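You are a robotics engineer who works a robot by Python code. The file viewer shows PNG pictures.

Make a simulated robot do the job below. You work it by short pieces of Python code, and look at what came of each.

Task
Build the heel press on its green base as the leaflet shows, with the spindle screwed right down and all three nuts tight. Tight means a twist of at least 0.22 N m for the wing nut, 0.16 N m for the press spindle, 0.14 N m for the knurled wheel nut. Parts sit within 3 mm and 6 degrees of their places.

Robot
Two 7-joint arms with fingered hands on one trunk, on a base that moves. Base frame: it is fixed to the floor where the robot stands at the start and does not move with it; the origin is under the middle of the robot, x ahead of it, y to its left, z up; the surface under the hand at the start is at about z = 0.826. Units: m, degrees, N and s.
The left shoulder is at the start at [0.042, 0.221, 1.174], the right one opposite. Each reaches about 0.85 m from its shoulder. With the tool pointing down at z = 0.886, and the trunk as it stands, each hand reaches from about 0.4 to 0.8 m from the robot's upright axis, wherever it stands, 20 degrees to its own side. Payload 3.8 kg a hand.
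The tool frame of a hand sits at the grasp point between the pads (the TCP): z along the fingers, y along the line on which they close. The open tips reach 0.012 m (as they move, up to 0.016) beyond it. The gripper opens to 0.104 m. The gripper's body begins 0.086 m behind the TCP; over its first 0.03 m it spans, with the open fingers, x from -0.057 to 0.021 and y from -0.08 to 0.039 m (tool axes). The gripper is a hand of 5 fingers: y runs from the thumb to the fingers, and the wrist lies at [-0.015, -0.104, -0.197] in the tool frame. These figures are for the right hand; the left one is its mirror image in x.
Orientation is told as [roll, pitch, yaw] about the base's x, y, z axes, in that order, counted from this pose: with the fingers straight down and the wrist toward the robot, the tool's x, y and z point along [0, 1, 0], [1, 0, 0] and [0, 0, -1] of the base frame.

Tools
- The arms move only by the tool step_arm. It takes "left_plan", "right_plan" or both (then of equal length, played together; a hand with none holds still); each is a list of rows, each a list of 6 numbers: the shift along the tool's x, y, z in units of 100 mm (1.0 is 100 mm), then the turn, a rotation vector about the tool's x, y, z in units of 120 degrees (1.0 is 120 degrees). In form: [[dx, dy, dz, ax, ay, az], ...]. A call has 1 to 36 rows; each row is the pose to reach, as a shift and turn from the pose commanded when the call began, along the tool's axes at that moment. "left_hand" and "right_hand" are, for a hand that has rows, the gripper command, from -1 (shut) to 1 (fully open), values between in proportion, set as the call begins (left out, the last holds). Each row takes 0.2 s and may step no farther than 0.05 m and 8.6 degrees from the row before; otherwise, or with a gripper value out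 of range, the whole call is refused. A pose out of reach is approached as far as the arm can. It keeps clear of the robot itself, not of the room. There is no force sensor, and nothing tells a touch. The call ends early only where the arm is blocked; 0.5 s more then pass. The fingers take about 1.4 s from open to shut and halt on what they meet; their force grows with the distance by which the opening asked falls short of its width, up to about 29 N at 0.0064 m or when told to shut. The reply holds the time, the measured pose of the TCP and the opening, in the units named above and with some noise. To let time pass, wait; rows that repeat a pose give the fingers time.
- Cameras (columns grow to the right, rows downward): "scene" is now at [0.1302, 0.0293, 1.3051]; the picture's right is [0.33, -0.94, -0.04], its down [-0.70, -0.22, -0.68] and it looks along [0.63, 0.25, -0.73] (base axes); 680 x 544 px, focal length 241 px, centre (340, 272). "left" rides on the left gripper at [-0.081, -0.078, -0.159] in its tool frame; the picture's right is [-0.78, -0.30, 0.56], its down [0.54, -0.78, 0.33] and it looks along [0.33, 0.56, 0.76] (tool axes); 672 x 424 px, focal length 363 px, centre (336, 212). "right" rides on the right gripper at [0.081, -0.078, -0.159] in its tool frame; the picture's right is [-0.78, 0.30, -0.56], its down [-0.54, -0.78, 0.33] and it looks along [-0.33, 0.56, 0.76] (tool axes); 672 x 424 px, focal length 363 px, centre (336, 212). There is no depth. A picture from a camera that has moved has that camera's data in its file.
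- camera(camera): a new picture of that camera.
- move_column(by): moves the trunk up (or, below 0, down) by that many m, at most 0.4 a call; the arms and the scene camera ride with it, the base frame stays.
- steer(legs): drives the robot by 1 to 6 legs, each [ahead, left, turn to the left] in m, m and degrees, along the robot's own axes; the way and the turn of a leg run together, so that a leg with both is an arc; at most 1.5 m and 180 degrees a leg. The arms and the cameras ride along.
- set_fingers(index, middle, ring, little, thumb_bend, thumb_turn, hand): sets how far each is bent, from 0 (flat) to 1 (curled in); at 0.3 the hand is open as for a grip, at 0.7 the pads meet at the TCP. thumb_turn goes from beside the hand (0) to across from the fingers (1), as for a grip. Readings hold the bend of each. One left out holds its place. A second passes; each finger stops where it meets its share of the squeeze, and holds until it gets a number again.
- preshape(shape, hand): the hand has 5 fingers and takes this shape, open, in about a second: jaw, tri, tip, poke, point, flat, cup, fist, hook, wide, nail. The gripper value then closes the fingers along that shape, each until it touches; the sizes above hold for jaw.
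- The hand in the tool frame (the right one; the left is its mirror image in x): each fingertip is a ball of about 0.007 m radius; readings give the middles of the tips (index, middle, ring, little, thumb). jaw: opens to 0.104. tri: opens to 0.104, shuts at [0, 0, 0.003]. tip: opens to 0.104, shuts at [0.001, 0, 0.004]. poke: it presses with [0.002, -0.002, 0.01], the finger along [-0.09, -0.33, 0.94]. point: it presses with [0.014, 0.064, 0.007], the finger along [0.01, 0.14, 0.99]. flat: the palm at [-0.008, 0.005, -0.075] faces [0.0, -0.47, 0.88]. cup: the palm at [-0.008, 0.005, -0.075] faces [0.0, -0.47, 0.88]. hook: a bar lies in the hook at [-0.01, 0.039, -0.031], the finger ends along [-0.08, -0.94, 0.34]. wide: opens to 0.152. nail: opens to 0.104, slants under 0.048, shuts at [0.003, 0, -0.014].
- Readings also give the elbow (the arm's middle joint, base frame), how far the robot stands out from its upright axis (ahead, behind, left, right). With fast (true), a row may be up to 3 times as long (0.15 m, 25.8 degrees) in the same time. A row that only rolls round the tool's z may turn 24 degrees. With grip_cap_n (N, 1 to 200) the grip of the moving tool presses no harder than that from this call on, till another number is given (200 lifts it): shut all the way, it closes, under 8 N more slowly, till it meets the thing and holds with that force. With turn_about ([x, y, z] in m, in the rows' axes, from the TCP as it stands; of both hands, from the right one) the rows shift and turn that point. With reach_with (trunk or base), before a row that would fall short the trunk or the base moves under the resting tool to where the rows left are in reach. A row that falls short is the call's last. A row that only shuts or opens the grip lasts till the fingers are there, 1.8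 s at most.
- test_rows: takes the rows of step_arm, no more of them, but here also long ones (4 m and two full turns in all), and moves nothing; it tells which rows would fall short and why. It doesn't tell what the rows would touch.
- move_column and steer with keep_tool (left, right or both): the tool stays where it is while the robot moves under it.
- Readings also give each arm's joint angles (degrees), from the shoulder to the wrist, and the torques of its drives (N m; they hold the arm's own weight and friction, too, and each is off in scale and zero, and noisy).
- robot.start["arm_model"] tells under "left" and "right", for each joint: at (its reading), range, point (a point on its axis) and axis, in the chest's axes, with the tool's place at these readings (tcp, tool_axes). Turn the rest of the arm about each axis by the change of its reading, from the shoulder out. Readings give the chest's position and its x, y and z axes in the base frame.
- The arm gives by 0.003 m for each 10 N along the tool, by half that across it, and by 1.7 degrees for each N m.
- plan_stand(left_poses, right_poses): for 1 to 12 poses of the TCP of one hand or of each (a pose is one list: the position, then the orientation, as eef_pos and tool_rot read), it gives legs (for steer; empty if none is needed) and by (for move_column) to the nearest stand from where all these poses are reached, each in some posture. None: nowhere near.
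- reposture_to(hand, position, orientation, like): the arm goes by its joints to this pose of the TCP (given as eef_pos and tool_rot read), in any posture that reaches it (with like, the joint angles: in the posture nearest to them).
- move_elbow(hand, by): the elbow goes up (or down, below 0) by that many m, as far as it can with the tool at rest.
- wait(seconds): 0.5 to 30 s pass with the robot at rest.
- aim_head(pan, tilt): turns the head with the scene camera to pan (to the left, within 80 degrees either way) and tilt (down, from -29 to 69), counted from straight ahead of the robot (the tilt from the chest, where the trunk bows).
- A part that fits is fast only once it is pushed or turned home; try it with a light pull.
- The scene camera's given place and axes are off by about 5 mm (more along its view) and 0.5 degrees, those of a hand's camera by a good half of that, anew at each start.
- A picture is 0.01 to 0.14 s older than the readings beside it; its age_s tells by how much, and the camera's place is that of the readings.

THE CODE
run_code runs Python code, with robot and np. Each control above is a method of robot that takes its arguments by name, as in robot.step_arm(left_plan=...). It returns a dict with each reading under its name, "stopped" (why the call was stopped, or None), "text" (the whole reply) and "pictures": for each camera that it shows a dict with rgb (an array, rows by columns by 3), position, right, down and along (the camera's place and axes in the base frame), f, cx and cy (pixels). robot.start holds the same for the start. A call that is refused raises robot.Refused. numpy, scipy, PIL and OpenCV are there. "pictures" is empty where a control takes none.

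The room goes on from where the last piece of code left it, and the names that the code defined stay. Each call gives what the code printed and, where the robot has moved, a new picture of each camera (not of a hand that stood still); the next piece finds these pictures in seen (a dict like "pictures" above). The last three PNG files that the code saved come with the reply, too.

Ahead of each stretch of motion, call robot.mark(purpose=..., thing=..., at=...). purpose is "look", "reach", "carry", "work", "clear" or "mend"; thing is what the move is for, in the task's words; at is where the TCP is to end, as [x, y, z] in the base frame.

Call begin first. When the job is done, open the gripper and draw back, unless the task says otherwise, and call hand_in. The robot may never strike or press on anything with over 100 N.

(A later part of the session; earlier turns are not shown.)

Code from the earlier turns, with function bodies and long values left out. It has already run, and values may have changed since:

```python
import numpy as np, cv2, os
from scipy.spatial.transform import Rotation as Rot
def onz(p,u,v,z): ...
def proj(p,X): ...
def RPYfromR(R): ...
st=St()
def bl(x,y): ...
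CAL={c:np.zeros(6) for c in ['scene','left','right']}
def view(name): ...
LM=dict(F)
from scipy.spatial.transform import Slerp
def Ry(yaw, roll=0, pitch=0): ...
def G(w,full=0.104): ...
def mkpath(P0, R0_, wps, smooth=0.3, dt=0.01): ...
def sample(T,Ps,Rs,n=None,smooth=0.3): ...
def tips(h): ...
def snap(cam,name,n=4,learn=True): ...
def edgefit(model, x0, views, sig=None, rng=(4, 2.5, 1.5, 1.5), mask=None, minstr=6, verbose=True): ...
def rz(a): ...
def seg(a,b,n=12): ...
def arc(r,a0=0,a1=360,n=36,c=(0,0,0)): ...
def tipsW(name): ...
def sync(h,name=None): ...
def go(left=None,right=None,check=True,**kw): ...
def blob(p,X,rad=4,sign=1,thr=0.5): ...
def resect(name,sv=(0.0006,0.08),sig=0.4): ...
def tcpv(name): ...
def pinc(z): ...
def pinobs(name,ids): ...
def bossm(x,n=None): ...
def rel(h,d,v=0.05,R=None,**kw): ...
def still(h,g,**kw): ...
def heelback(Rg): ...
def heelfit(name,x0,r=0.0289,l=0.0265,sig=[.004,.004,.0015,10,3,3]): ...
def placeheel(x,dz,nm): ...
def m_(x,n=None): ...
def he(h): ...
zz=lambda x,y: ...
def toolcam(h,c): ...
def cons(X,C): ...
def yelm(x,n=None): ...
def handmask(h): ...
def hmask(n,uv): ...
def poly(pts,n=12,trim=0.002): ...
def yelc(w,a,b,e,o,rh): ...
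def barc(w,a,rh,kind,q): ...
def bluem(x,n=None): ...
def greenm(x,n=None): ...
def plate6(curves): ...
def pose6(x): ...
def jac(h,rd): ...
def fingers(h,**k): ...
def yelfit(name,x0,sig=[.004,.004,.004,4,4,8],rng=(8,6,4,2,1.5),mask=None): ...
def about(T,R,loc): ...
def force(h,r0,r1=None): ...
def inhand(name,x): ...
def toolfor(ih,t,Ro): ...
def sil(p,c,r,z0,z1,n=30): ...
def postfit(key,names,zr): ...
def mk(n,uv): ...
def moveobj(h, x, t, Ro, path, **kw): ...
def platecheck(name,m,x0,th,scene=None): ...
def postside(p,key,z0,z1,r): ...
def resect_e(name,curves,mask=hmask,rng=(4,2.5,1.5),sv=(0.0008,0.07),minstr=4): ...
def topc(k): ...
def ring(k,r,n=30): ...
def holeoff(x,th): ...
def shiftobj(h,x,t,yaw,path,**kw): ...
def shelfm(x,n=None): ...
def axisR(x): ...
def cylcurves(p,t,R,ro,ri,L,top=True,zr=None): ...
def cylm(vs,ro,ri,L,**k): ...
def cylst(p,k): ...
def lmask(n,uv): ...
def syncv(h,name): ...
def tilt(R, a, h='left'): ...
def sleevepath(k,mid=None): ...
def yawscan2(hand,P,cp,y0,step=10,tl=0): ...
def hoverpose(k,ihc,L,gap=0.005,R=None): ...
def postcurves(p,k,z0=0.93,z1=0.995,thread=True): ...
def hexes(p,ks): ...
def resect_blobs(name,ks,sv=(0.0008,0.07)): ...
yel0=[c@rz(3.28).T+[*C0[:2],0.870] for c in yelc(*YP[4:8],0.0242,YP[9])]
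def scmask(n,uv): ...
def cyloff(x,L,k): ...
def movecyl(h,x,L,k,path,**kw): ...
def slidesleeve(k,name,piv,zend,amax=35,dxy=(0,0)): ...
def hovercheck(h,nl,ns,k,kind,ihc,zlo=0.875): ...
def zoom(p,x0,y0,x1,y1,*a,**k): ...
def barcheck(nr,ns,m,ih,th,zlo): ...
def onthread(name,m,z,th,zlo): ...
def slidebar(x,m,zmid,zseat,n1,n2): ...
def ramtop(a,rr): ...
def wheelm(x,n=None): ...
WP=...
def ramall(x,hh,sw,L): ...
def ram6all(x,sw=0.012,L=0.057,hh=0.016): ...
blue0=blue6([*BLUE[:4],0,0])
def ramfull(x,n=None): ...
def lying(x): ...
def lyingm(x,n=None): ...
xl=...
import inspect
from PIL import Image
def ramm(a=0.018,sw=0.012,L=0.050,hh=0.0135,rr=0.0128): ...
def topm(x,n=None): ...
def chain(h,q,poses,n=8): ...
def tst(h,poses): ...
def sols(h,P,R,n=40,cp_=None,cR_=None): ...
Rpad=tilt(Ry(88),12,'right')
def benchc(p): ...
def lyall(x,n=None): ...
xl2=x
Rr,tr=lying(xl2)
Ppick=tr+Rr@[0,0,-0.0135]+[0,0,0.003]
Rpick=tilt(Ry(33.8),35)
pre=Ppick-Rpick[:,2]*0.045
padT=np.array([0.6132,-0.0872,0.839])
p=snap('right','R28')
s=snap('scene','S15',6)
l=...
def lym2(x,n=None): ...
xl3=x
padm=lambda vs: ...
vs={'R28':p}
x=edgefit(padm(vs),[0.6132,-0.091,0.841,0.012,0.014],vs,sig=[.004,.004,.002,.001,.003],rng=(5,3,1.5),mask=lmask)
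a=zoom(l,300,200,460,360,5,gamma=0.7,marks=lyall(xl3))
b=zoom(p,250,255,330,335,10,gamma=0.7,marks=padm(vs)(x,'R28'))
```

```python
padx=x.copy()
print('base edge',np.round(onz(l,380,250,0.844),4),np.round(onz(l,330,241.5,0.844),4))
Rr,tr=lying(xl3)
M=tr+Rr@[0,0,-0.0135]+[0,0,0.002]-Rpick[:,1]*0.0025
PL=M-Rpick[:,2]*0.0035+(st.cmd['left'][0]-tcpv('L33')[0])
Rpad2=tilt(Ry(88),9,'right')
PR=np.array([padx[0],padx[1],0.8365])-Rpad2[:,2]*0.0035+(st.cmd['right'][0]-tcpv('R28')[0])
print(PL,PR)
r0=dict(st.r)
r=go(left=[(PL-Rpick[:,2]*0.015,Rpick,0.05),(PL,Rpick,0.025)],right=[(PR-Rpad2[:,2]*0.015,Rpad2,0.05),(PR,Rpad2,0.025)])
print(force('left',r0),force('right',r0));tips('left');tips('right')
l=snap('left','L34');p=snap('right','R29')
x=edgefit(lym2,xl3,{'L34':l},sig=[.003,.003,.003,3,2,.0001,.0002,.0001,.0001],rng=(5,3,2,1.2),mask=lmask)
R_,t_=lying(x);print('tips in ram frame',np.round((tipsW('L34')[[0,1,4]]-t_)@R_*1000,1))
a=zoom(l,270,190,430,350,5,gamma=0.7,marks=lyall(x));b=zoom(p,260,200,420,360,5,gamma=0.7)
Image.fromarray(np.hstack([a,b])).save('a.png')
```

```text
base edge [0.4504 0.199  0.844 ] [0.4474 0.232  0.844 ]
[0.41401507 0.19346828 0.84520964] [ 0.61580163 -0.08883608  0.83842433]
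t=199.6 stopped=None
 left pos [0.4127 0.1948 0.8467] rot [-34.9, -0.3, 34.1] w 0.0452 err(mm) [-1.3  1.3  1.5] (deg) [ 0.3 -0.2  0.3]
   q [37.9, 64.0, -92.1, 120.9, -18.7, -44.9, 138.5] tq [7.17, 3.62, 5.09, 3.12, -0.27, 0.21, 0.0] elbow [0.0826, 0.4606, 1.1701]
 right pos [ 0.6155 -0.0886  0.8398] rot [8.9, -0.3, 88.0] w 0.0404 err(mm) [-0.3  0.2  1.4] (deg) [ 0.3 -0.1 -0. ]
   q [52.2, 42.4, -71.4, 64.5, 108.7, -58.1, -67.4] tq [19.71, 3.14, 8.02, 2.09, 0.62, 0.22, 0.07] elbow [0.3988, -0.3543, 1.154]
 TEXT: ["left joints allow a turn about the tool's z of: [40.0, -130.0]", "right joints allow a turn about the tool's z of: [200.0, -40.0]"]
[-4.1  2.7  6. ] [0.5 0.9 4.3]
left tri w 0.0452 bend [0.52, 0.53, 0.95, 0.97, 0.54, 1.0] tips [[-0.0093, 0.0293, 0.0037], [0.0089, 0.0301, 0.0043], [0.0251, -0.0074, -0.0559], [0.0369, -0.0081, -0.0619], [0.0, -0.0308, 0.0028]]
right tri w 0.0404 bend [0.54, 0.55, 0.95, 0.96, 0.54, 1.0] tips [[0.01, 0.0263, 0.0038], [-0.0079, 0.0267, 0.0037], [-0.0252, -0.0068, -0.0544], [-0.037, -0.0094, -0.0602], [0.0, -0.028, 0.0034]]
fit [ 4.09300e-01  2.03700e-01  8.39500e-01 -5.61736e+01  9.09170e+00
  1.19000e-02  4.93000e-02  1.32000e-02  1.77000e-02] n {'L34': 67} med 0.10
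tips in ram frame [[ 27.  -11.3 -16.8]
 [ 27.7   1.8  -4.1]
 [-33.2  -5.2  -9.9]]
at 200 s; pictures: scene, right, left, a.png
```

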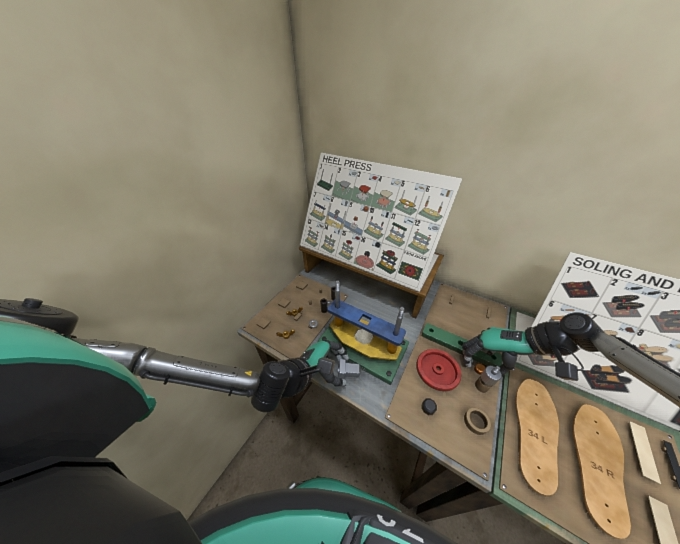

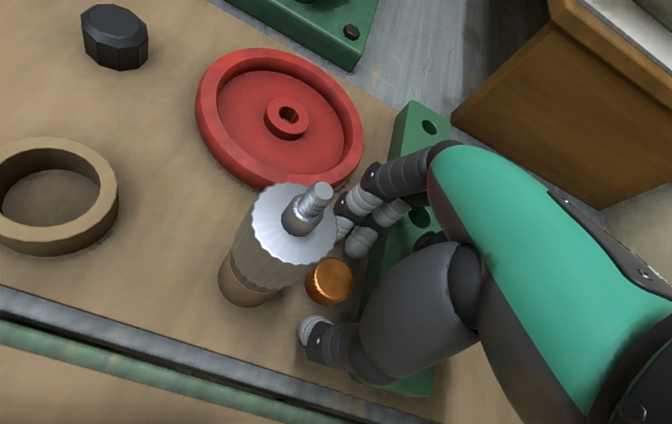

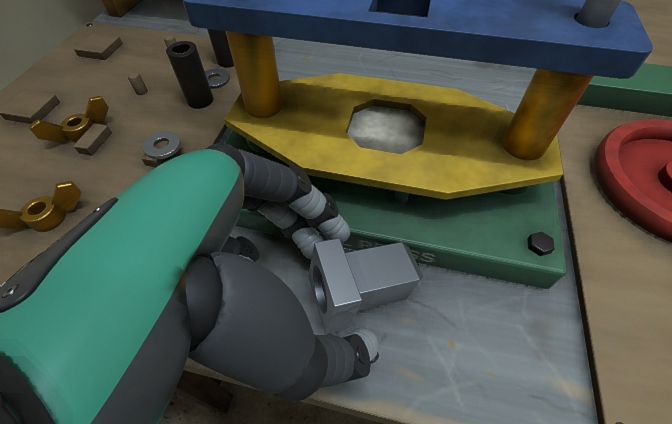

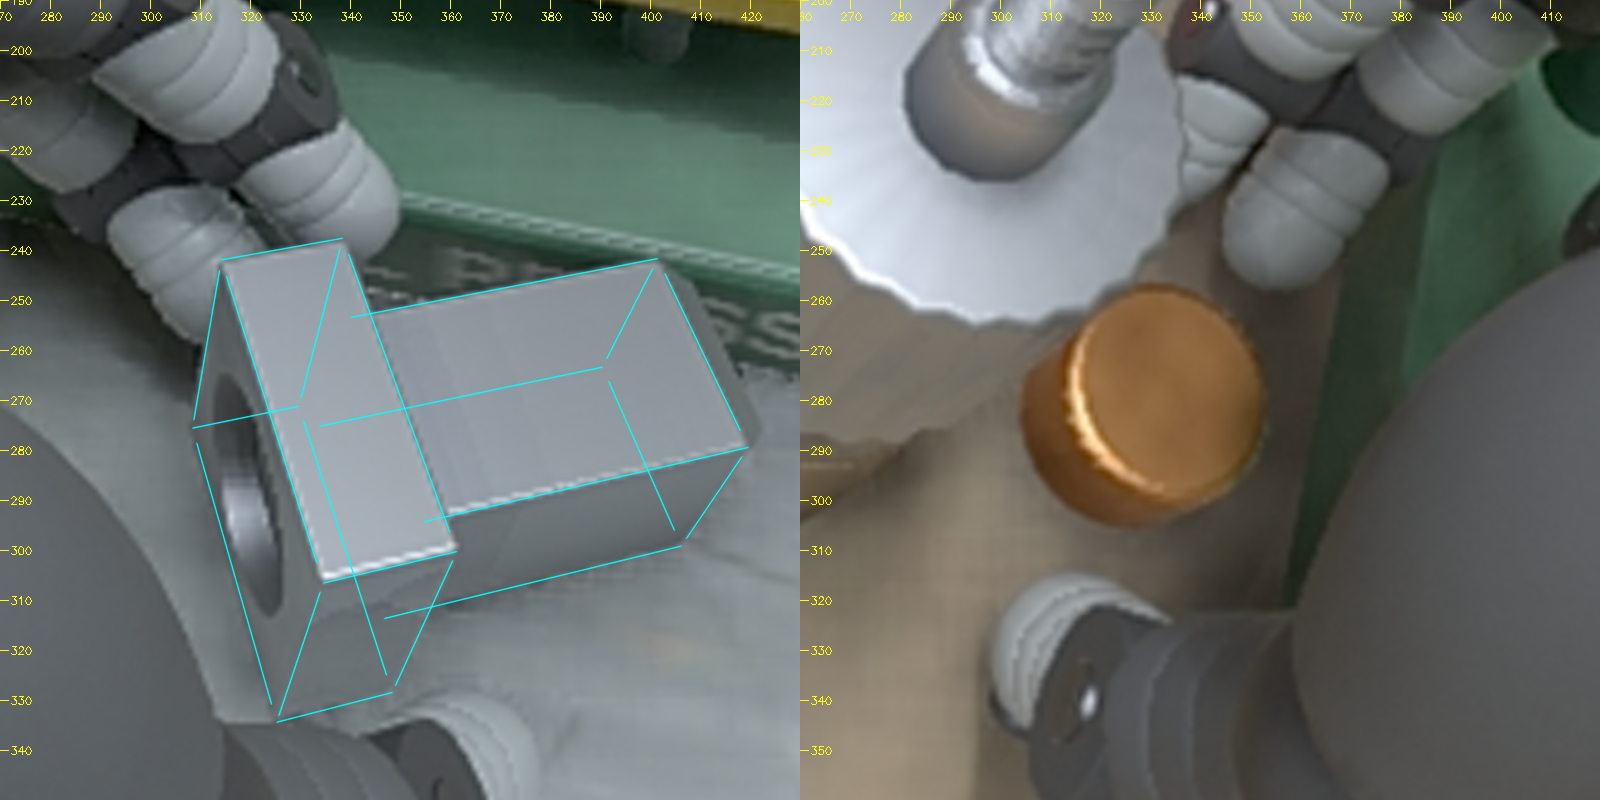

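```python
vs={'R29':p}
def padc(pv,c,r=0.0115,H=0.0145):
    cs=cylcurves(pv,np.array(c)-[0,0,0.0012],np.eye(3),r,0,H-0.002);return cs
xp=edgefit(lambda x,n:padc(vs[n],x[:3],x[3]),[0.6145,-0.0898,0.8415,0.0115],vs,sig=[.004,.004,.0007,.001],rng=(4,2,1.2),mask=lmask)
print('tips-pad',np.round((tipsW('R29')[[0,1,4]]-xp[:3])*1000,1))
zoom(p,280,230,380,330,8,'b.png',gamma=0.7,marks=padc(p,xp[:3],xp[3]))
d=R_@np.array([-0.0005,0.0018,-0.0035])
r=go(left=[(st.cmd['left'][0]+d,None,0.015)],gl=G(0.043));tips('left')
l=snap('left','L35')
x=edgefit(lym2,x,{'L35':l},sig=[.003,.003,.003,3,2,.0001,.0002,.0001,.0001],rng=(5,3,2,1.2),mask=lmask)
R_,t_=lying(x);print('tips in ram frame',np.round((tipsW('L35')[[0,1,4]]-t_)@R_*1000,1))
zoom(l,270,190,430,350,5,'a.png',gamma=0.7,marks=lyall(x))
```

```text
fit [ 0.615  -0.0895  0.8409  0.0121] n {'R29': 101} med 0.31
tips-pad [[ -9.   27.4  -2.8]
 [  8.7  27.2  -5.5]
 [ -0.9 -27.2  -4.2]]
t=200.7 stopped=None
 left pos [0.4123 0.1933 0.846 ] rot [-34.9, -0.3, 34.3] w 0.0426 err(mm) [-3.1  2.7  3.1] (deg) [ 0.3 -0.2  0.5]
   q [37.7, 63.3, -92.1, 120.6, -18.7, -45.5, 138.5] tq [6.93, 3.19, 5.4, 3.4, -0.5, 0.23, 0.07] elbow [0.0838, 0.4593, 1.1693]
 TEXT: ["left joints allow a turn about the tool's z of: [50.0, -130.0]"]
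left tri w 0.0426 bend [0.53, 0.55, 0.95, 0.96, 0.53, 1.0] tips [[-0.0088, 0.0284, 0.0041], [0.0097, 0.027, 0.0036], [0.0245, -0.0074, -0.0547], [0.036, -0.0085, -0.0623], [-0.0001, -0.0305, 0.0037]]
fit [ 4.09800e-01  2.02000e-01  8.40700e-01 -5.39113e+01  8.77450e+00
  1.20000e-02  4.93000e-02  1.32000e-02  1.77000e-02] n {'L35': 65} med 0.07
tips in ram frame [[ 26.1 -10.1 -20. ]
 [ 25.3   2.4  -6.2]
 [-32.5  -3.8 -11.6]]
at 201 s; pictures: scene, left, b.png, a.png
```

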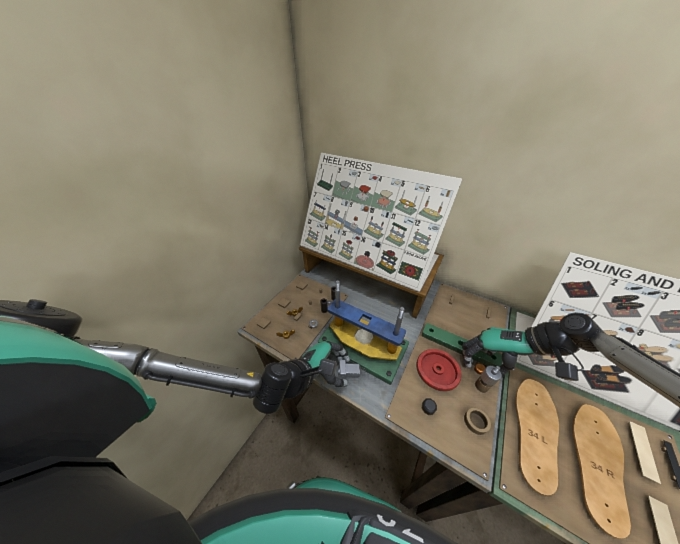

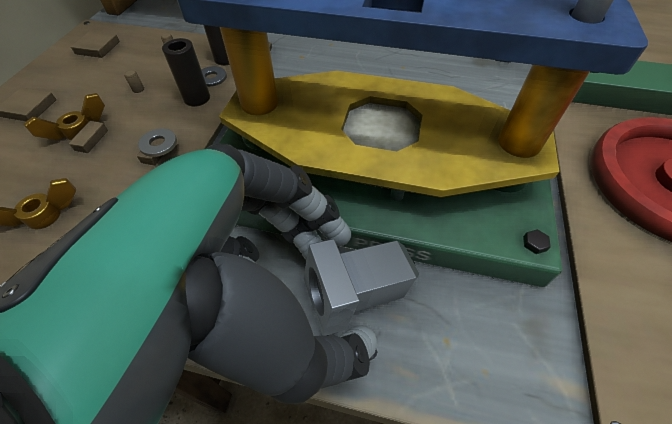

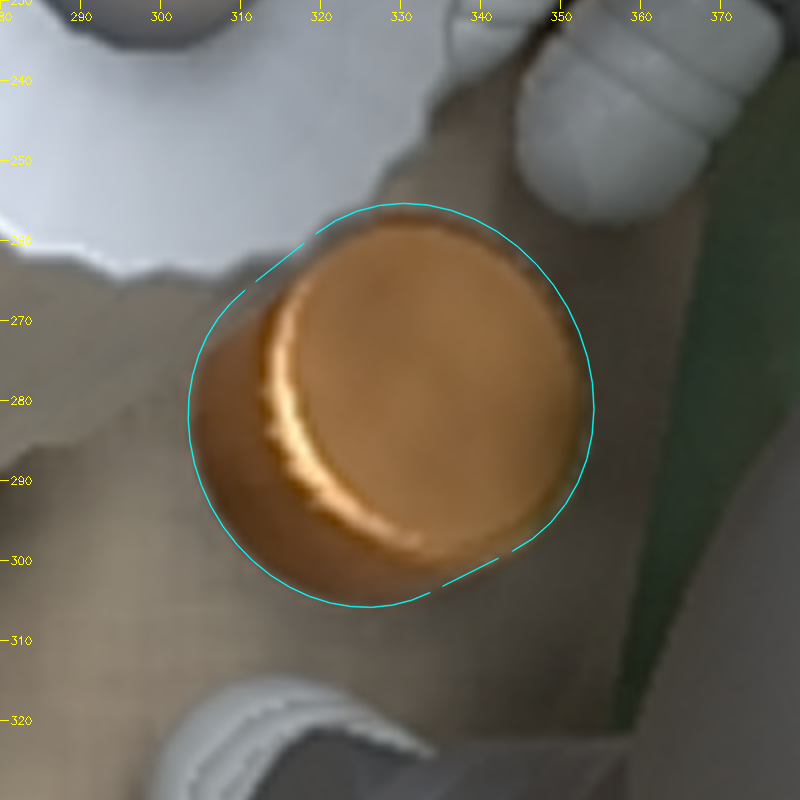

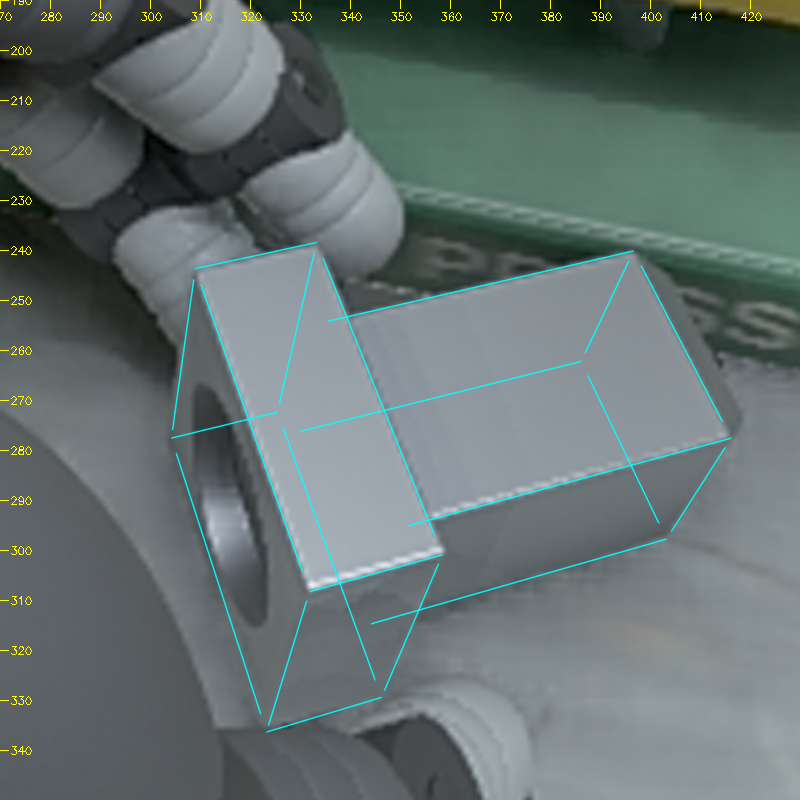

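```python
r=go(left=[(st.cmd['left'][0]+np.array([-0.0012,0.001,0.001]),None,0.02)],gl=-1,grip_cap_n=200,hold=4);tips('left')
l=snap('left','L36')
def ram7(x,n=None,a=0.0177,sw=0.012,L=0.0493,hh=0.0132):
    # x: head-top centre, rotation vector (deg) applied to st.Rram
    R=Rot.from_rotvec(np.radians(x[3:6])).as_matrix()@st.Rram
    up=st.up
    c=[seg([-a+.002,up*a,0],[a-.002,up*a,0],14),seg([-a+.002,up*a,-hh],[a-.002,up*a,-hh],14),seg([a,up*a,-.002],[a,up*a,-hh+.002],6),seg([-a,up*a,-.002],[-a,up*a,-hh+.002],6),
       seg([sw,up*sw,-hh-.006],[sw,up*sw,-L+.002],14),seg([-sw,up*sw,-hh-.006],[-sw,up*sw,-L+.002],14),seg([-sw+.002,up*sw,-L],[sw-.002,up*sw,-L],10),
       seg([-sw,-up*sw,-hh-.014],[-sw,-up*sw,-L+.002],12),seg([-sw,sw-.002,-L],[-sw,-sw+.002,-L],8),seg([a,a-.002,0],[a,-a+.002,0],10),seg([-a+.002,-up*a,0],[a-.002,-up*a,0],10),arc(0.0128,n=30)]
    return [q@R.T+x[:3] for q in c]
def rampose(x): return Rot.from_rotvec(np.radians(x[3:6])).as_matrix()@st.Rram,np.array(x[:3])
def ramwire(x,a=0.0177,sw=0.012,L=0.0493,hh=0.0132):
    R,t=rampose(x)
    c=poly([(a,a),(-a,a),(-a,-a),(a,-a)])+[q+[0,0,-hh] for q in poly([(a,a),(-a,a),(-a,-a),(a,-a)])]+[q+[0,0,-L] for q in poly([(sw,sw),(-sw,sw),(-sw,-sw),(sw,-sw)])]+[seg([i*sw,j*sw,-hh],[i*sw,j*sw,-L]) for i in(1,-1) for j in (1,-1)]+[seg([i*a,j*a,-hh],[i*a,j*a,0]) for i in(1,-1) for j in (1,-1)]+[arc(0.0128)]
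    return [q@R.T+t for q in c]
st.Rram=R_;st.up=1 if R_[2,1]>0 else -1
x=edgefit(ram7,[*t_,0,0,0],{'L36':l},sig=[.004,.004,.004,6,6,6],rng=(8,5,3,2,1.2),mask=lmask)
R2,t2=rampose(x);print('tips in ram frame',np.round((tipsW('L36')[[0,1,4]]-t2)@R2*1000,1))
zoom(l,270,190,430,350,6,'a.png',gamma=0.7,marks=ramwire(x))
```

```text
t=203.2 stopped=None
 left pos [0.414  0.1925 0.8446] rot [-35.0, 0.1, 33.8] w 0.0233 err(mm) [-0.2  0.9  0.7] (deg) [-0.1  0.1 -0. ]
   q [37.8, 63.5, -92.1, 120.5, -18.4, -44.7, 138.3] tq [6.8, 5.36, 4.63, 3.64, -0.16, -0.22, 0.02] elbow [0.0844, 0.4595, 1.1669]
 TEXT: ["left joints allow a turn about the tool's z of: [40.0, -130.0]"]
left tri w 0.0233 bend [0.61, 0.58, 1.0, 1.0, 0.6, 1.0] tips [[-0.0082, 0.0185, 0.0044], [0.0088, 0.0238, 0.0026], [0.0255, -0.0048, -0.0656], [0.0373, -0.005, -0.0698], [0.0005, -0.0207, 0.003]]
fit [0.406  0.2019 0.8408 0.1135 0.5801 1.3068] n {'L36': 103} med 0.19
tips in ram frame [[ 17.9  -7.6 -22.2]
 [ 24.2   2.8  -9.1]
 [-20.7  -2.1 -12.6]]
at 203 s; pictures: scene, left, a.png
```

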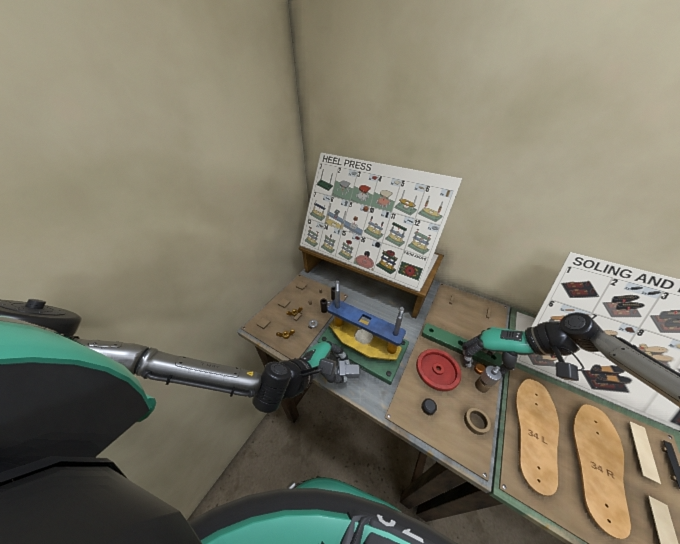

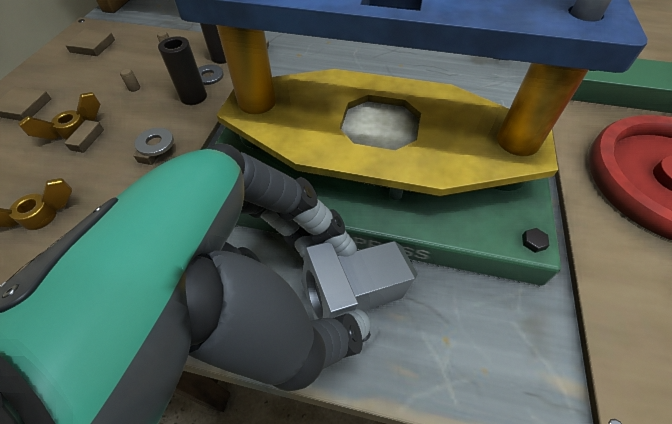

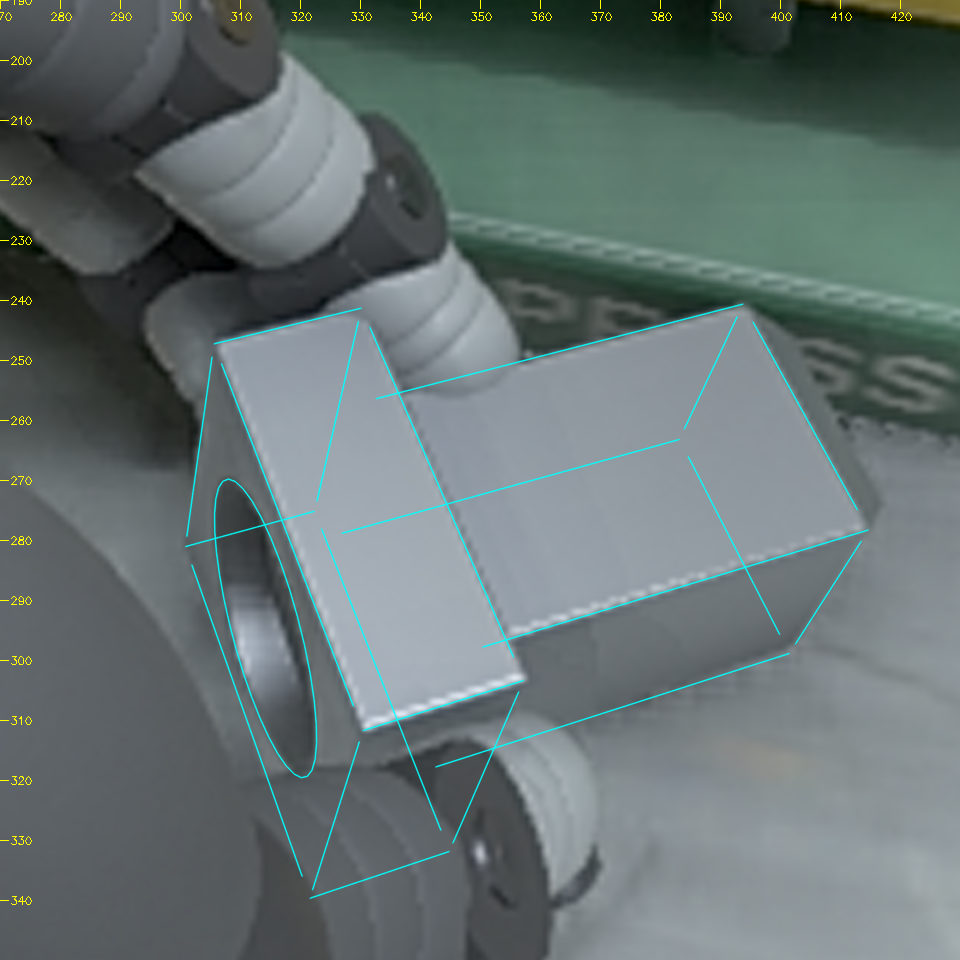

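```python
Pt,Rt=tcpv('L36');ihr=(Rt.T@(t2-Pt),Rt.T@R2)
robot.mark(purpose='reach',thing='copper pad',at=[0.6155,-0.0888,0.8375])
r=go(right=[(st.cmd['right'][0]-[0,0,0.0012],None,0.02)],gr=-1,grip_cap_n=8,hold=3);tips('right')
robot.mark(purpose='carry',thing='ram and copper pad',at=[0.5128,0.1941,0.97])
r=go(left=[(st.cmd['left'][0]+[-0.003,0,0.012],None,0.03),(st.cmd['left'][0]+[-0.012,0,0.05],None,0.06)],right=[(st.cmd['right'][0]+[0.001,0,0.012],None,0.03),(st.cmd['right'][0]+[0.008,0,0.05],None,0.06)]);tips('left');tips('right')
l=snap('left','L37');p=snap('right','R30')
def fitram(name,views=None,m=None,rng=(8,5,3,2,1.2)):
    Pt,Rt=tcpv(name);st.Rram=Rt@ihr[1];views=views or {name:view(name)}
    x=edgefit(m or ram7,[*(Pt+Rt@ihr[0]),0,0,0],views,sig=[.004,.004,.004,8,8,8],rng=rng,mask=lmask)
    R2,t2=rampose(x);print('tips in ram frame',np.round((tipsW(name)[[0,1,4]]-t2)@R2*1000,1).tolist());return x,(Rt.T@(t2-Pt),Rt.T@R2)
x,ih2=fitram('L37')
a=zoom(l,270,190,430,350,5,gamma=0.7,marks=ramwire(x));b=zoom(p,260,200,420,360,5,gamma=0.7)
Image.fromarray(np.hstack([a,b])).save('a.png')
```

```text
t=205.5 stopped=None
 right pos [ 0.6166 -0.089   0.8385] rot [8.9, -0.4, 88.0] w 0.0190 err(mm) [ 0.8 -0.2  1.3] (deg) [ 0.4 -0.1 -0. ]
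   q [52.1, 42.3, -71.4, 64.4, 108.7, -58.1, -67.6] tq [19.09, 3.24, 6.49, 1.47, 0.13, 0.08, 0.16] elbow [0.3928, -0.3548, 1.1541]
 TEXT: ["right joints allow a turn about the tool's z of: [200.0, -40.0]"]
right tri w 0.019 bend [0.64, 0.64, 0.98, 0.99, 0.62, 1.0] tips [[0.0086, 0.0148, 0.0037], [-0.0092, 0.0149, 0.003], [-0.025, -0.0071, -0.0599], [-0.036, -0.0074, -0.0656], [-0.0004, -0.0178, 0.0024]]
t=208.1 stopped=None
 left pos [0.401  0.1928 0.8933] rot [-34.9, 0.2, 33.8] w 0.0230 err(mm) [-1.2  1.2 -0.6] (deg) [-0.   0.2 -0. ]
   q [39.6, 70.0, -90.4, 130.8, -12.6, -47.7, 133.6] tq [7.85, 4.08, 6.64, 4.93, -0.91, 0.13, 0.12] elbow [0.0678, 0.4766, 1.1951]
 right pos [ 0.6235 -0.0881  0.8885] rot [9.1, -0.2, 88.0] w 0.0170 err(mm) [-0.3  0.7  1.3] (deg) [0.2 0.1 0. ]
   q [55.4, 45.8, -70.0, 70.5, 107.3, -61.5, -61.7] tq [21.26, 2.87, 9.99, 3.27, 1.04, 0.4, 0.19] elbow [0.3969, -0.364, 1.1714]
 TEXT: ["left joints allow a turn about the tool's z of: [40.0, -110.0]", "right joints allow a turn about the tool's z of: [210.0, -50.0]"]
left tri w 0.023 bend [0.61, 0.58, 1.0, 1.0, 0.61, 1.0] tips [[-0.0101, 0.0181, 0.0045], [0.0081, 0.0245, 0.0027], [0.0249, -0.005, -0.0653], [0.0372, -0.0052, -0.0703], [0.0004, -0.0215, 0.0027]]
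right tri w 0.017 bend [0.64, 0.64, 1.0, 1.0, 0.62, 1.0] tips [[0.0086, 0.0148, 0.0037], [-0.0081, 0.0153, 0.0037], [-0.025, -0.0035, -0.0646], [-0.0371, -0.0047, -0.0711], [0.0001, -0.0186, 0.003]]
fit [ 0.3944  0.2012  0.8903  1.0776 -1.3274 -2.0131] n {'L37': 109} med 0.17
tips in ram frame [[17.9, -8.3, -22.9], [24.5, 3.3, -8.8], [-21.5, -3.1, -12.9]]
at 208 s; pictures: scene, right, left, a.png
```

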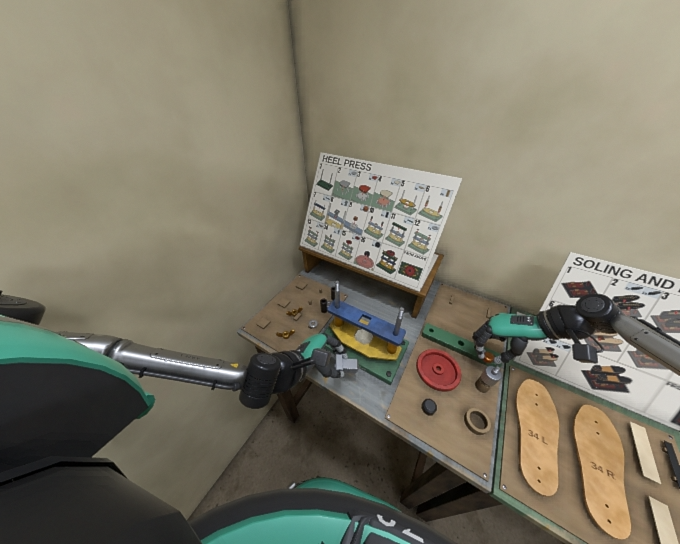

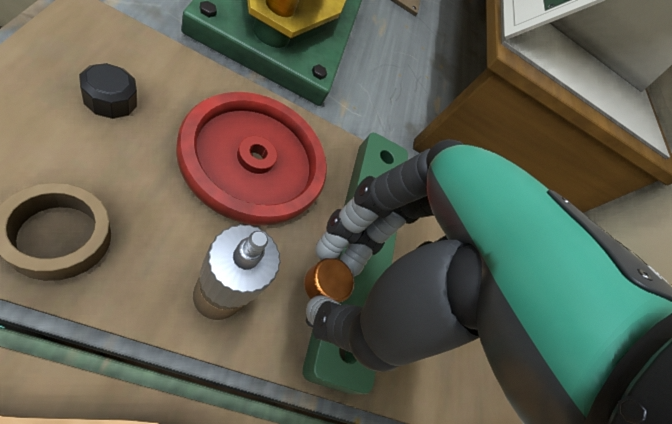

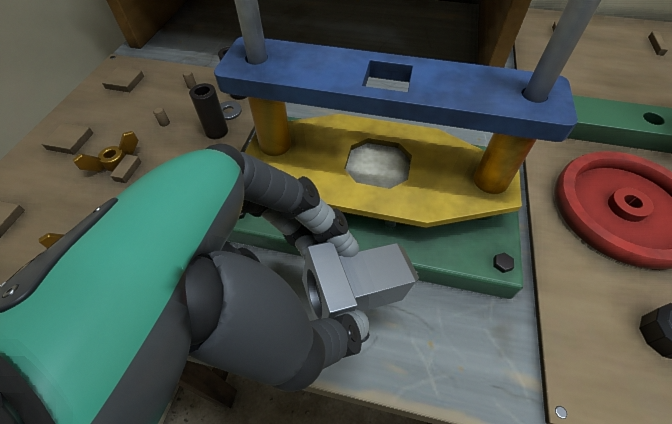

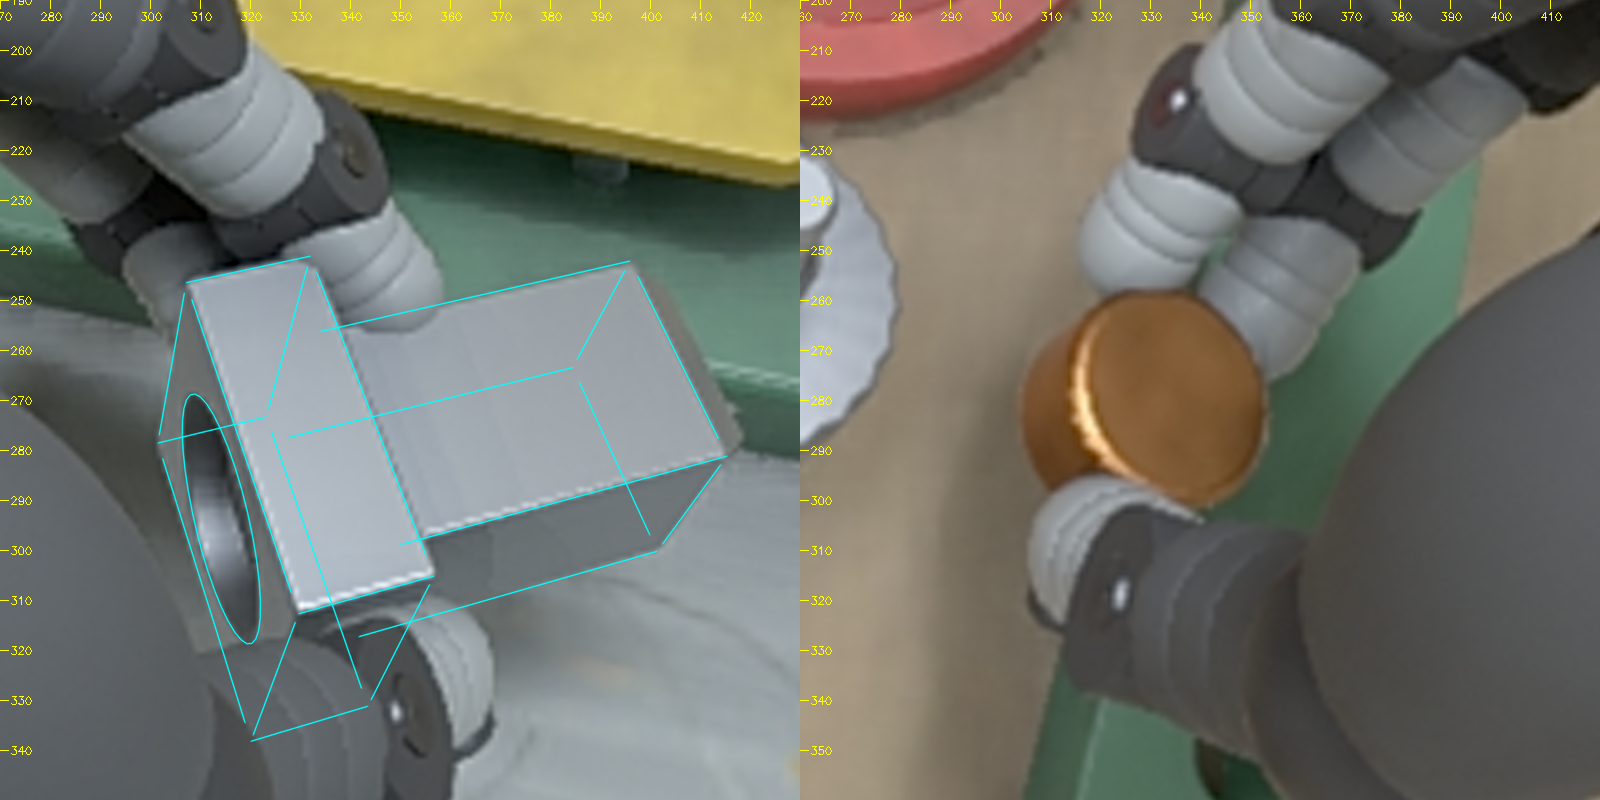

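```python
def handpts(h,w=None):
    T=np.array(st.r[h+'_fingertips']);sx=1 if h=='left' else -1
    yi=T[0,1] if w is None else w/2+0.007;yt=T[4,1] if w is None else -w/2-0.008
    P=[];
    for x_ in (-0.009,0.009):
        P+=[(x_,yi,0.0035,0.0075),(x_,yi+0.006,-0.012,0.008),(x_,yi*0.9+0.014,-0.027,0.009),(x_,yi*0.6+0.024,-0.05,0.011),(x_,0.033,-0.075,0.012),(x_,0.025,-0.1,0.014)]
    for x_ in (0.028,0.047):
        P+=[(x_,0.025,-0.045,0.011),(x_-0.005,0.0,-0.045,0.010),(x_,0.028,-0.075,0.012),(x_,0.02,-0.1,0.013)]
    P+=[(0,yt,0.003,0.009),(0,yt-0.008,-0.015,0.011),(0,yt*0.8-0.018,-0.035,0.013),(0,yt*0.4-0.032,-0.06,0.023),(0,-0.052,-0.095,0.026),(0.018,-0.02,-0.115,0.04),(0.018,-0.06,-0.155,0.042),(0.015,-0.104,-0.197,0.048),(-0.081,-0.078,-0.159,0.03)]
    P=np.array(P,float);P[:,0]*=sx;return P
def dseg(Q,a,b):
    a=np.array(a);b=np.array(b);u=np.clip((Q-a)@(b-a)/((b-a)@(b-a)),0,1);return np.linalg.norm(Q-(a+u[:,None]*(b-a)),axis=1)
def dbox(Q,c,half,yaw=0):
    q=np.abs((Q-c)@rz(yaw))-half;return np.linalg.norm(np.maximum(q,0),axis=1)+np.minimum(q.max(1),0)
st.obs={'postL':lambda Q:dseg(Q,LM['postL'],LM['postL']-[0,0,0.18])-0.006,'postR':lambda Q:dseg(Q,LM['postR'],LM['postR']-[0,0,0.18])-0.006,
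        'blue':lambda Q:dbox(Q,np.array([0.5128,0.1941,0.9346]),np.array([0.022,0.1,0.006]),3.38),
        'shelf':lambda Q:dbox(Q,np.array([0.764,0.322,0.9365]),np.array([0.1,0.222,0.01]),3.7),
        'leaflet':lambda Q:np.where((Q[:,1]>0.08),-((Q-np.array([0.674,0.116,0.946]))@np.array([np.cos(np.radians(28.5))*0.998,0.056,-np.sin(np.radians(28.5))])),1)+np.where(Q[:,2]<0.93,1,0)}
def clear(h,poses,w=None,extra=None):
    H=handpts(h,w)
    if extra is not None: H=np.vstack([H,extra])
    out={}
    for k,f in st.obs.items():
        d=np.array([f(H[:,:3]@R.T+P)-H[:,3] for P,R in poses]);i,j=np.unravel_index(d.argmin(),d.shape);out[k]=(round(d.min()*1000),int(i),int(j))
    print(h,'clear mm (row,pt)',out)
def pathposes(h,wps,smooth=0.3):
    return sample(*mkpath(*st.cmd[h],wps),smooth=smooth)
ihr=ih2
HOLE=np.array([0.5128,0.1941,0.9406]);Rram_t=rz(-86.62)
Ph,Rh=toolfor(ihr,HOLE+[0,0,0.0555+0.008],Rram_t);print(Ph,RPYfromR(Rh))
Rm=Slerp([0,1],Rot.from_matrix([st.cmd['left'][1],Rh]))
wl=[([0.405,0.192,0.975],Rm(0.45).as_matrix(),0.08,40),([0.44,0.194,1.005],Rm(0.85).as_matrix(),0.08,40),(Ph+[-0.025,0,0.006],Rh,0.07,36),(Ph,Rh,0.04)]
ex=np.array([[*(ihr[0]+ihr[1]@[i*0.008,j*0.008,-0.051]),0.0045] for i in(1,-1) for j in(1,-1)])
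pl=pathposes('left',wl);print(len(pl));clear('left',pl,extra=ex)
Rw=tilt(Ry(70),9,'right');Pw=np.array([0.545,0.01,1.05])
wr=[([0.622,-0.08,0.96],None,0.08),(Pw,Rw,0.07)]
pr=pathposes('right',wr);clear('right',pr)
cam=toolcam('right',CAL['right'])
print(proj(cam,(np.array([HOLE,HOLE+[0,0,0.06],LM['postR']])-Pw)@Rw))
HL=handpts('left');HR=handpts('right');A=HL[:,:3]@Rh.T+Ph;B=HR[:,:3]@Rw.T+Pw
print('hand-hand',(np.linalg.norm(A[:,None]-B[None],axis=2)-HL[:,3,None]-HR[None,:,3]).min())
go(left=wl,right=wr,test=True);
```

```text
[0.50794622 0.19373772 0.99215083] [ 45.76171481   1.82324237 -85.37676417]
23
left clear mm (row,pt) {'postL': (35, 22, 23), 'postR': (37, 22, 8), 'blue': (8, 22, 29), 'shelf': (147, 22, 31), 'leaflet': (129, 22, 31)}
right clear mm (row,pt) {'postL': (229, 16, 2), 'postR': (78, 16, 0), 'blue': (118, 14, 0), 'shelf': (141, 8, 16), 'leaflet': (952, 0, 27)}
[[255.04844684 116.98627352]
 [272.89914722  71.79601736]
 [284.88859674 127.97929311]]
hand-hand 0.11596651718355024
every row is in reach
left fingertips at the last pose, as now bent (base frame): [[0.505, 0.177, 0.982], [0.517, 0.171, 0.995], [0.478, 0.195, 1.057], [0.482, 0.195, 1.069], [0.509, 0.216, 0.992]]
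right fingertips at the last pose, as now bent (base frame): [[0.542, 0.027, 1.047], [0.557, 0.022, 1.045], [0.576, -0.006, 1.11], [0.588, -0.011, 1.114], [0.538, -0.007, 1.047]]
at 208 s; pictures: scene
```

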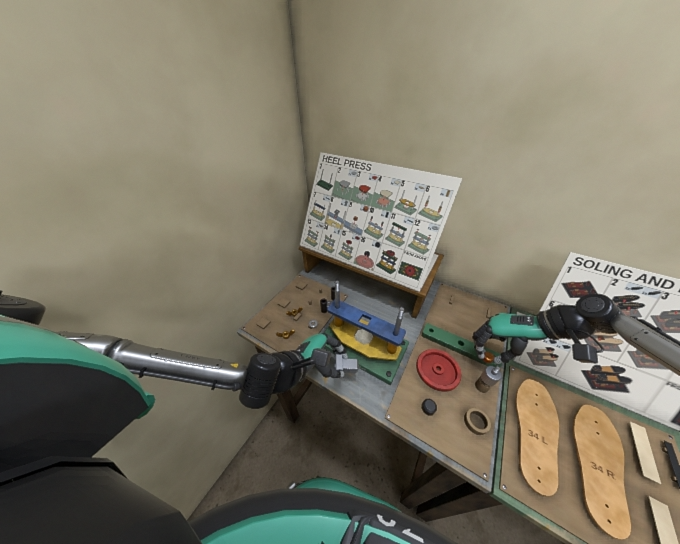

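```python
robot.mark(purpose='carry',thing='ram',at=[float(v) for v in Ph])
r=go(left=wl,right=wr);tips('left');tips('right')
l=snap('left','L38');p=snap('right','R31');s=snap('scene','S16',6)
l=resect_e('L38',blue0+postcurves(l,'postR',0.945,0.99,False),mask=lmask,sv=(0.002,0.15))
p=resect_e('R31',blue0+yel0[:8]+postcurves(p,'postR',0.945,0.99,False),mask=lmask,sv=(0.002,0.15))
x,ih2=fitram('L38')
print(np.round(rampose(x)[0],3))
zoom(l,240,170,500,360,5,'a.png',gamma=0.7,marks=ramwire(x)+blue0);zoom(p,200,30,330,160,7,'b.png',gamma=0.7,marks=ramwire(x)+blue0)
```

```text
t=213.0 stopped=None
 left pos [0.5083 0.1954 0.992 ] rot [45.7, 2.0, -85.3] w 0.0232 err(mm) [ 0.4  1.7 -0.2] (deg) [0.2 0.1 0.1]
   q [100.2, 60.9, -127.9, 121.3, 43.0, -9.2, -23.6] tq [12.22, -0.28, 9.24, 1.05, -0.15, 1.08, 0.07] elbow [0.1526, 0.474, 1.3026]
 right pos [0.5455 0.01   1.0504] rot [9.2, 0.0, 70.2] w 0.0170 err(mm) [0.5 0.  0.4] (deg) [0.1 0.2 0.2]
   q [67.7, 53.9, -71.2, 109.5, 87.5, -57.2, -2.3] tq [19.87, 1.72, 12.09, 2.28, 0.4, 1.33, 0.24] elbow [0.4032, -0.395, 1.2238]
 TEXT: ["left joints allow a turn about the tool's z of: [10.0, -140.0]", "right joints allow a turn about the tool's z of: [170.0, -160.0]"]
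left tri w 0.0232 bend [0.61, 0.57, 1.0, 1.0, 0.6, 1.0] tips [[-0.0101, 0.0181, 0.0045], [0.0081, 0.0245, 0.0027], [0.0249, -0.005, -0.0653], [0.0372, -0.0052, -0.0703], [0.0006, -0.0212, 0.0032]]
right tri w 0.017 bend [0.65, 0.64, 1.0, 1.0, 0.63, 1.0] tips [[0.009, 0.0138, 0.0041], [-0.0089, 0.0158, 0.003], [-0.025, -0.0035, -0.0646], [-0.0371, -0.0047, -0.0711], [0.0001, -0.0186, 0.003]]
resect L38 [-1.02 -1.24  1.12] [ 0.03  0.19 -0.11]
resect R31 [-2.06  2.45  1.44] [0.55 0.35 0.02]
fit [ 0.5017  0.1959  1.0074  0.588   5.4696 -3.9281] n {'L38': 67} med 0.57
tips in ram frame [[19.5, 5.5, -24.9], [25.1, 16.0, -9.6], [-20.1, 7.5, -15.3]]
[[-0.01   0.995  0.098]
 [-1.    -0.009 -0.016]
 [-0.015 -0.098  0.995]]
at 213 s; pictures: scene, right, left, a.png, b.png
```

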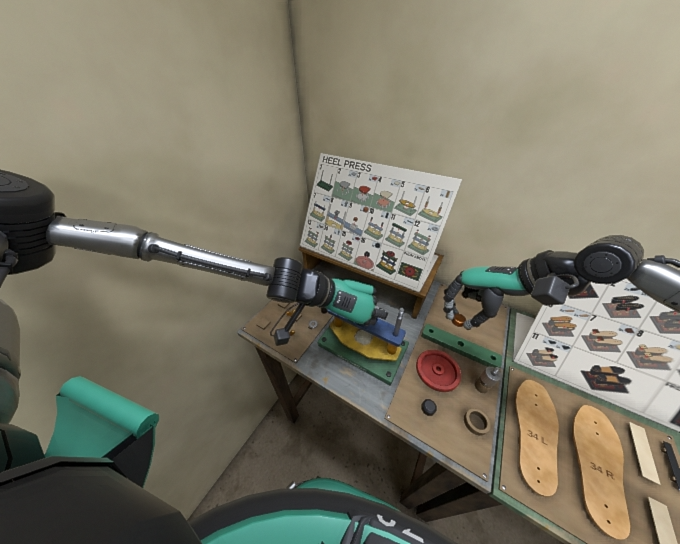

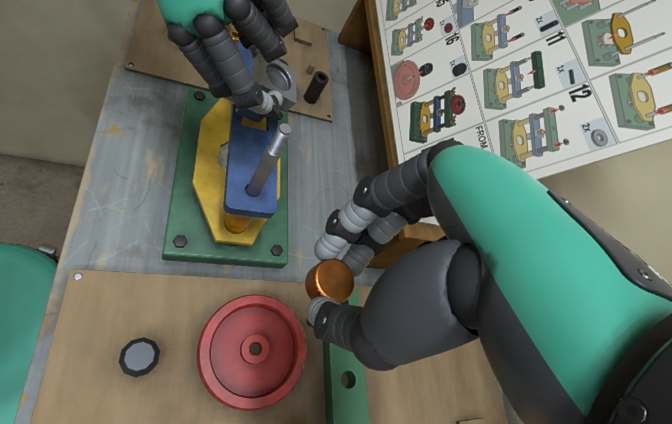

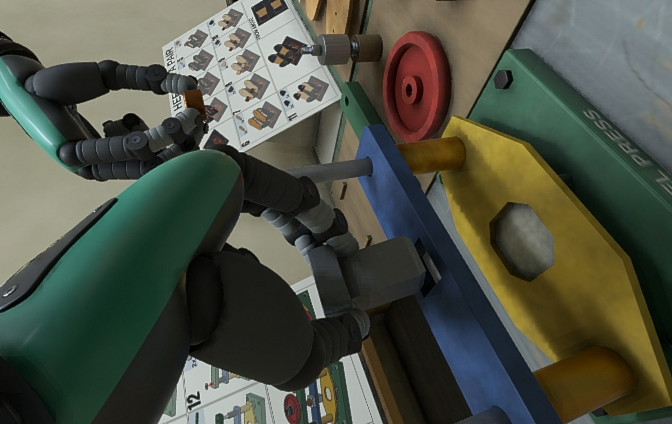

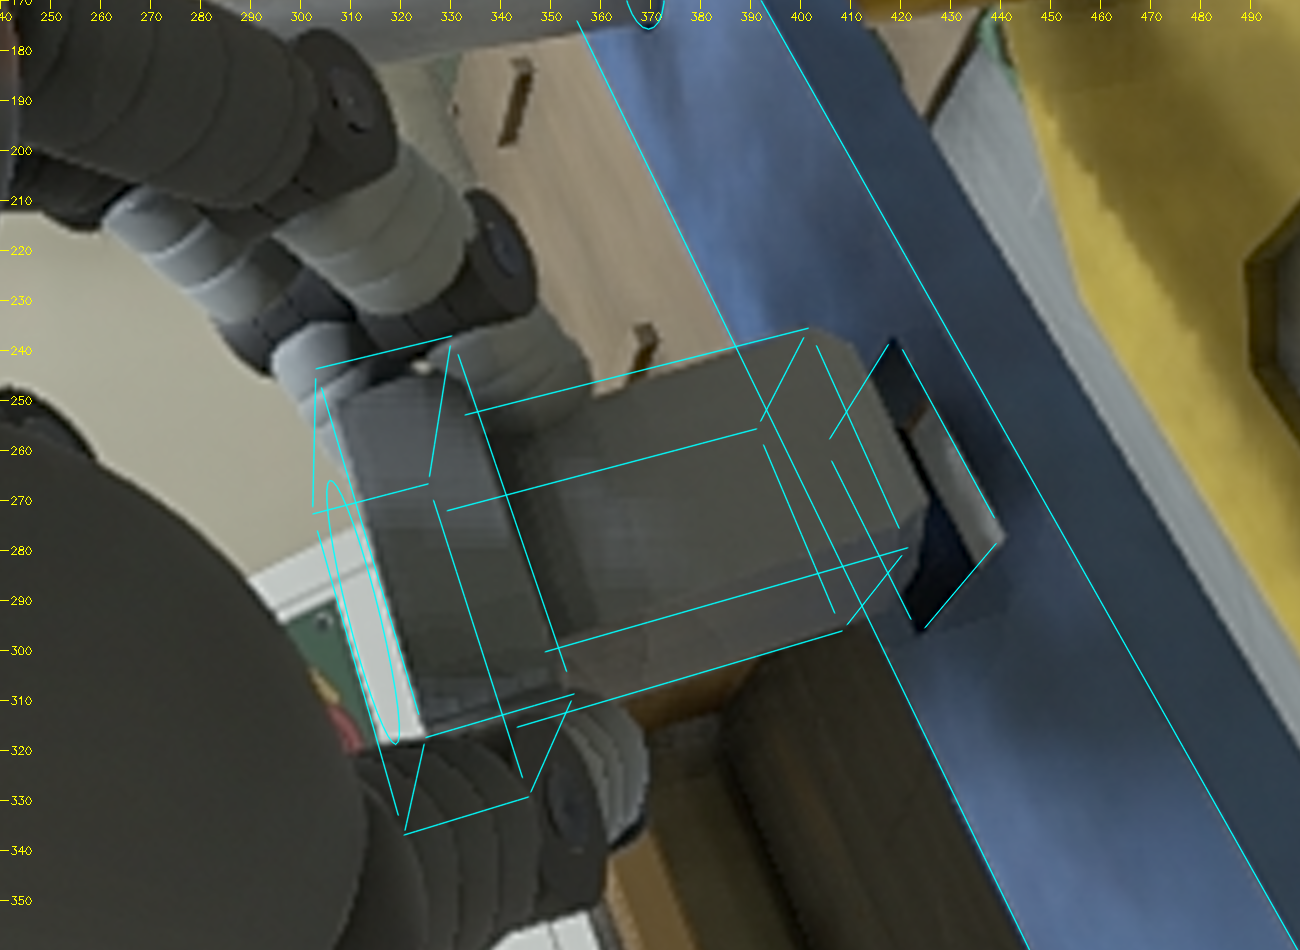

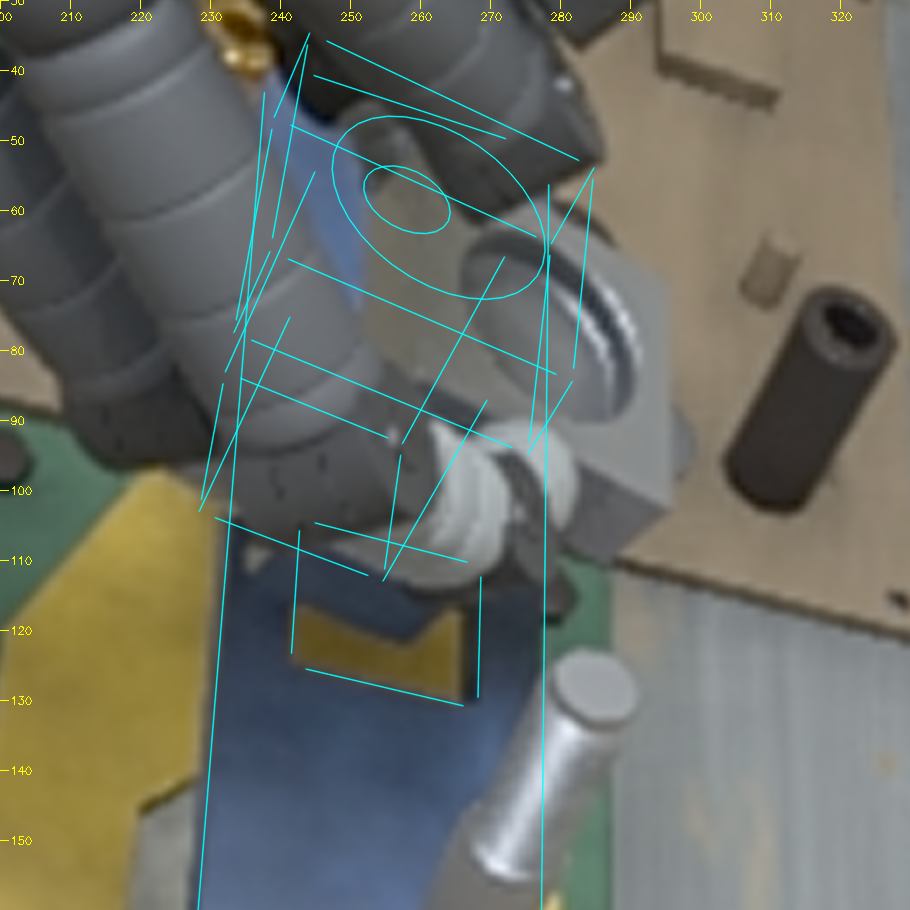

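```python
zoom(l,290,220,450,335,8,'a.png',gamma=0.55);zoom(p,225,45,310,135,11,'b.png',gamma=0.7);zoom(s,360,295,410,340,16,'c.png',gamma=0.7)
```

```text
at 213 s; pictures: a.png, b.png, c.png
```

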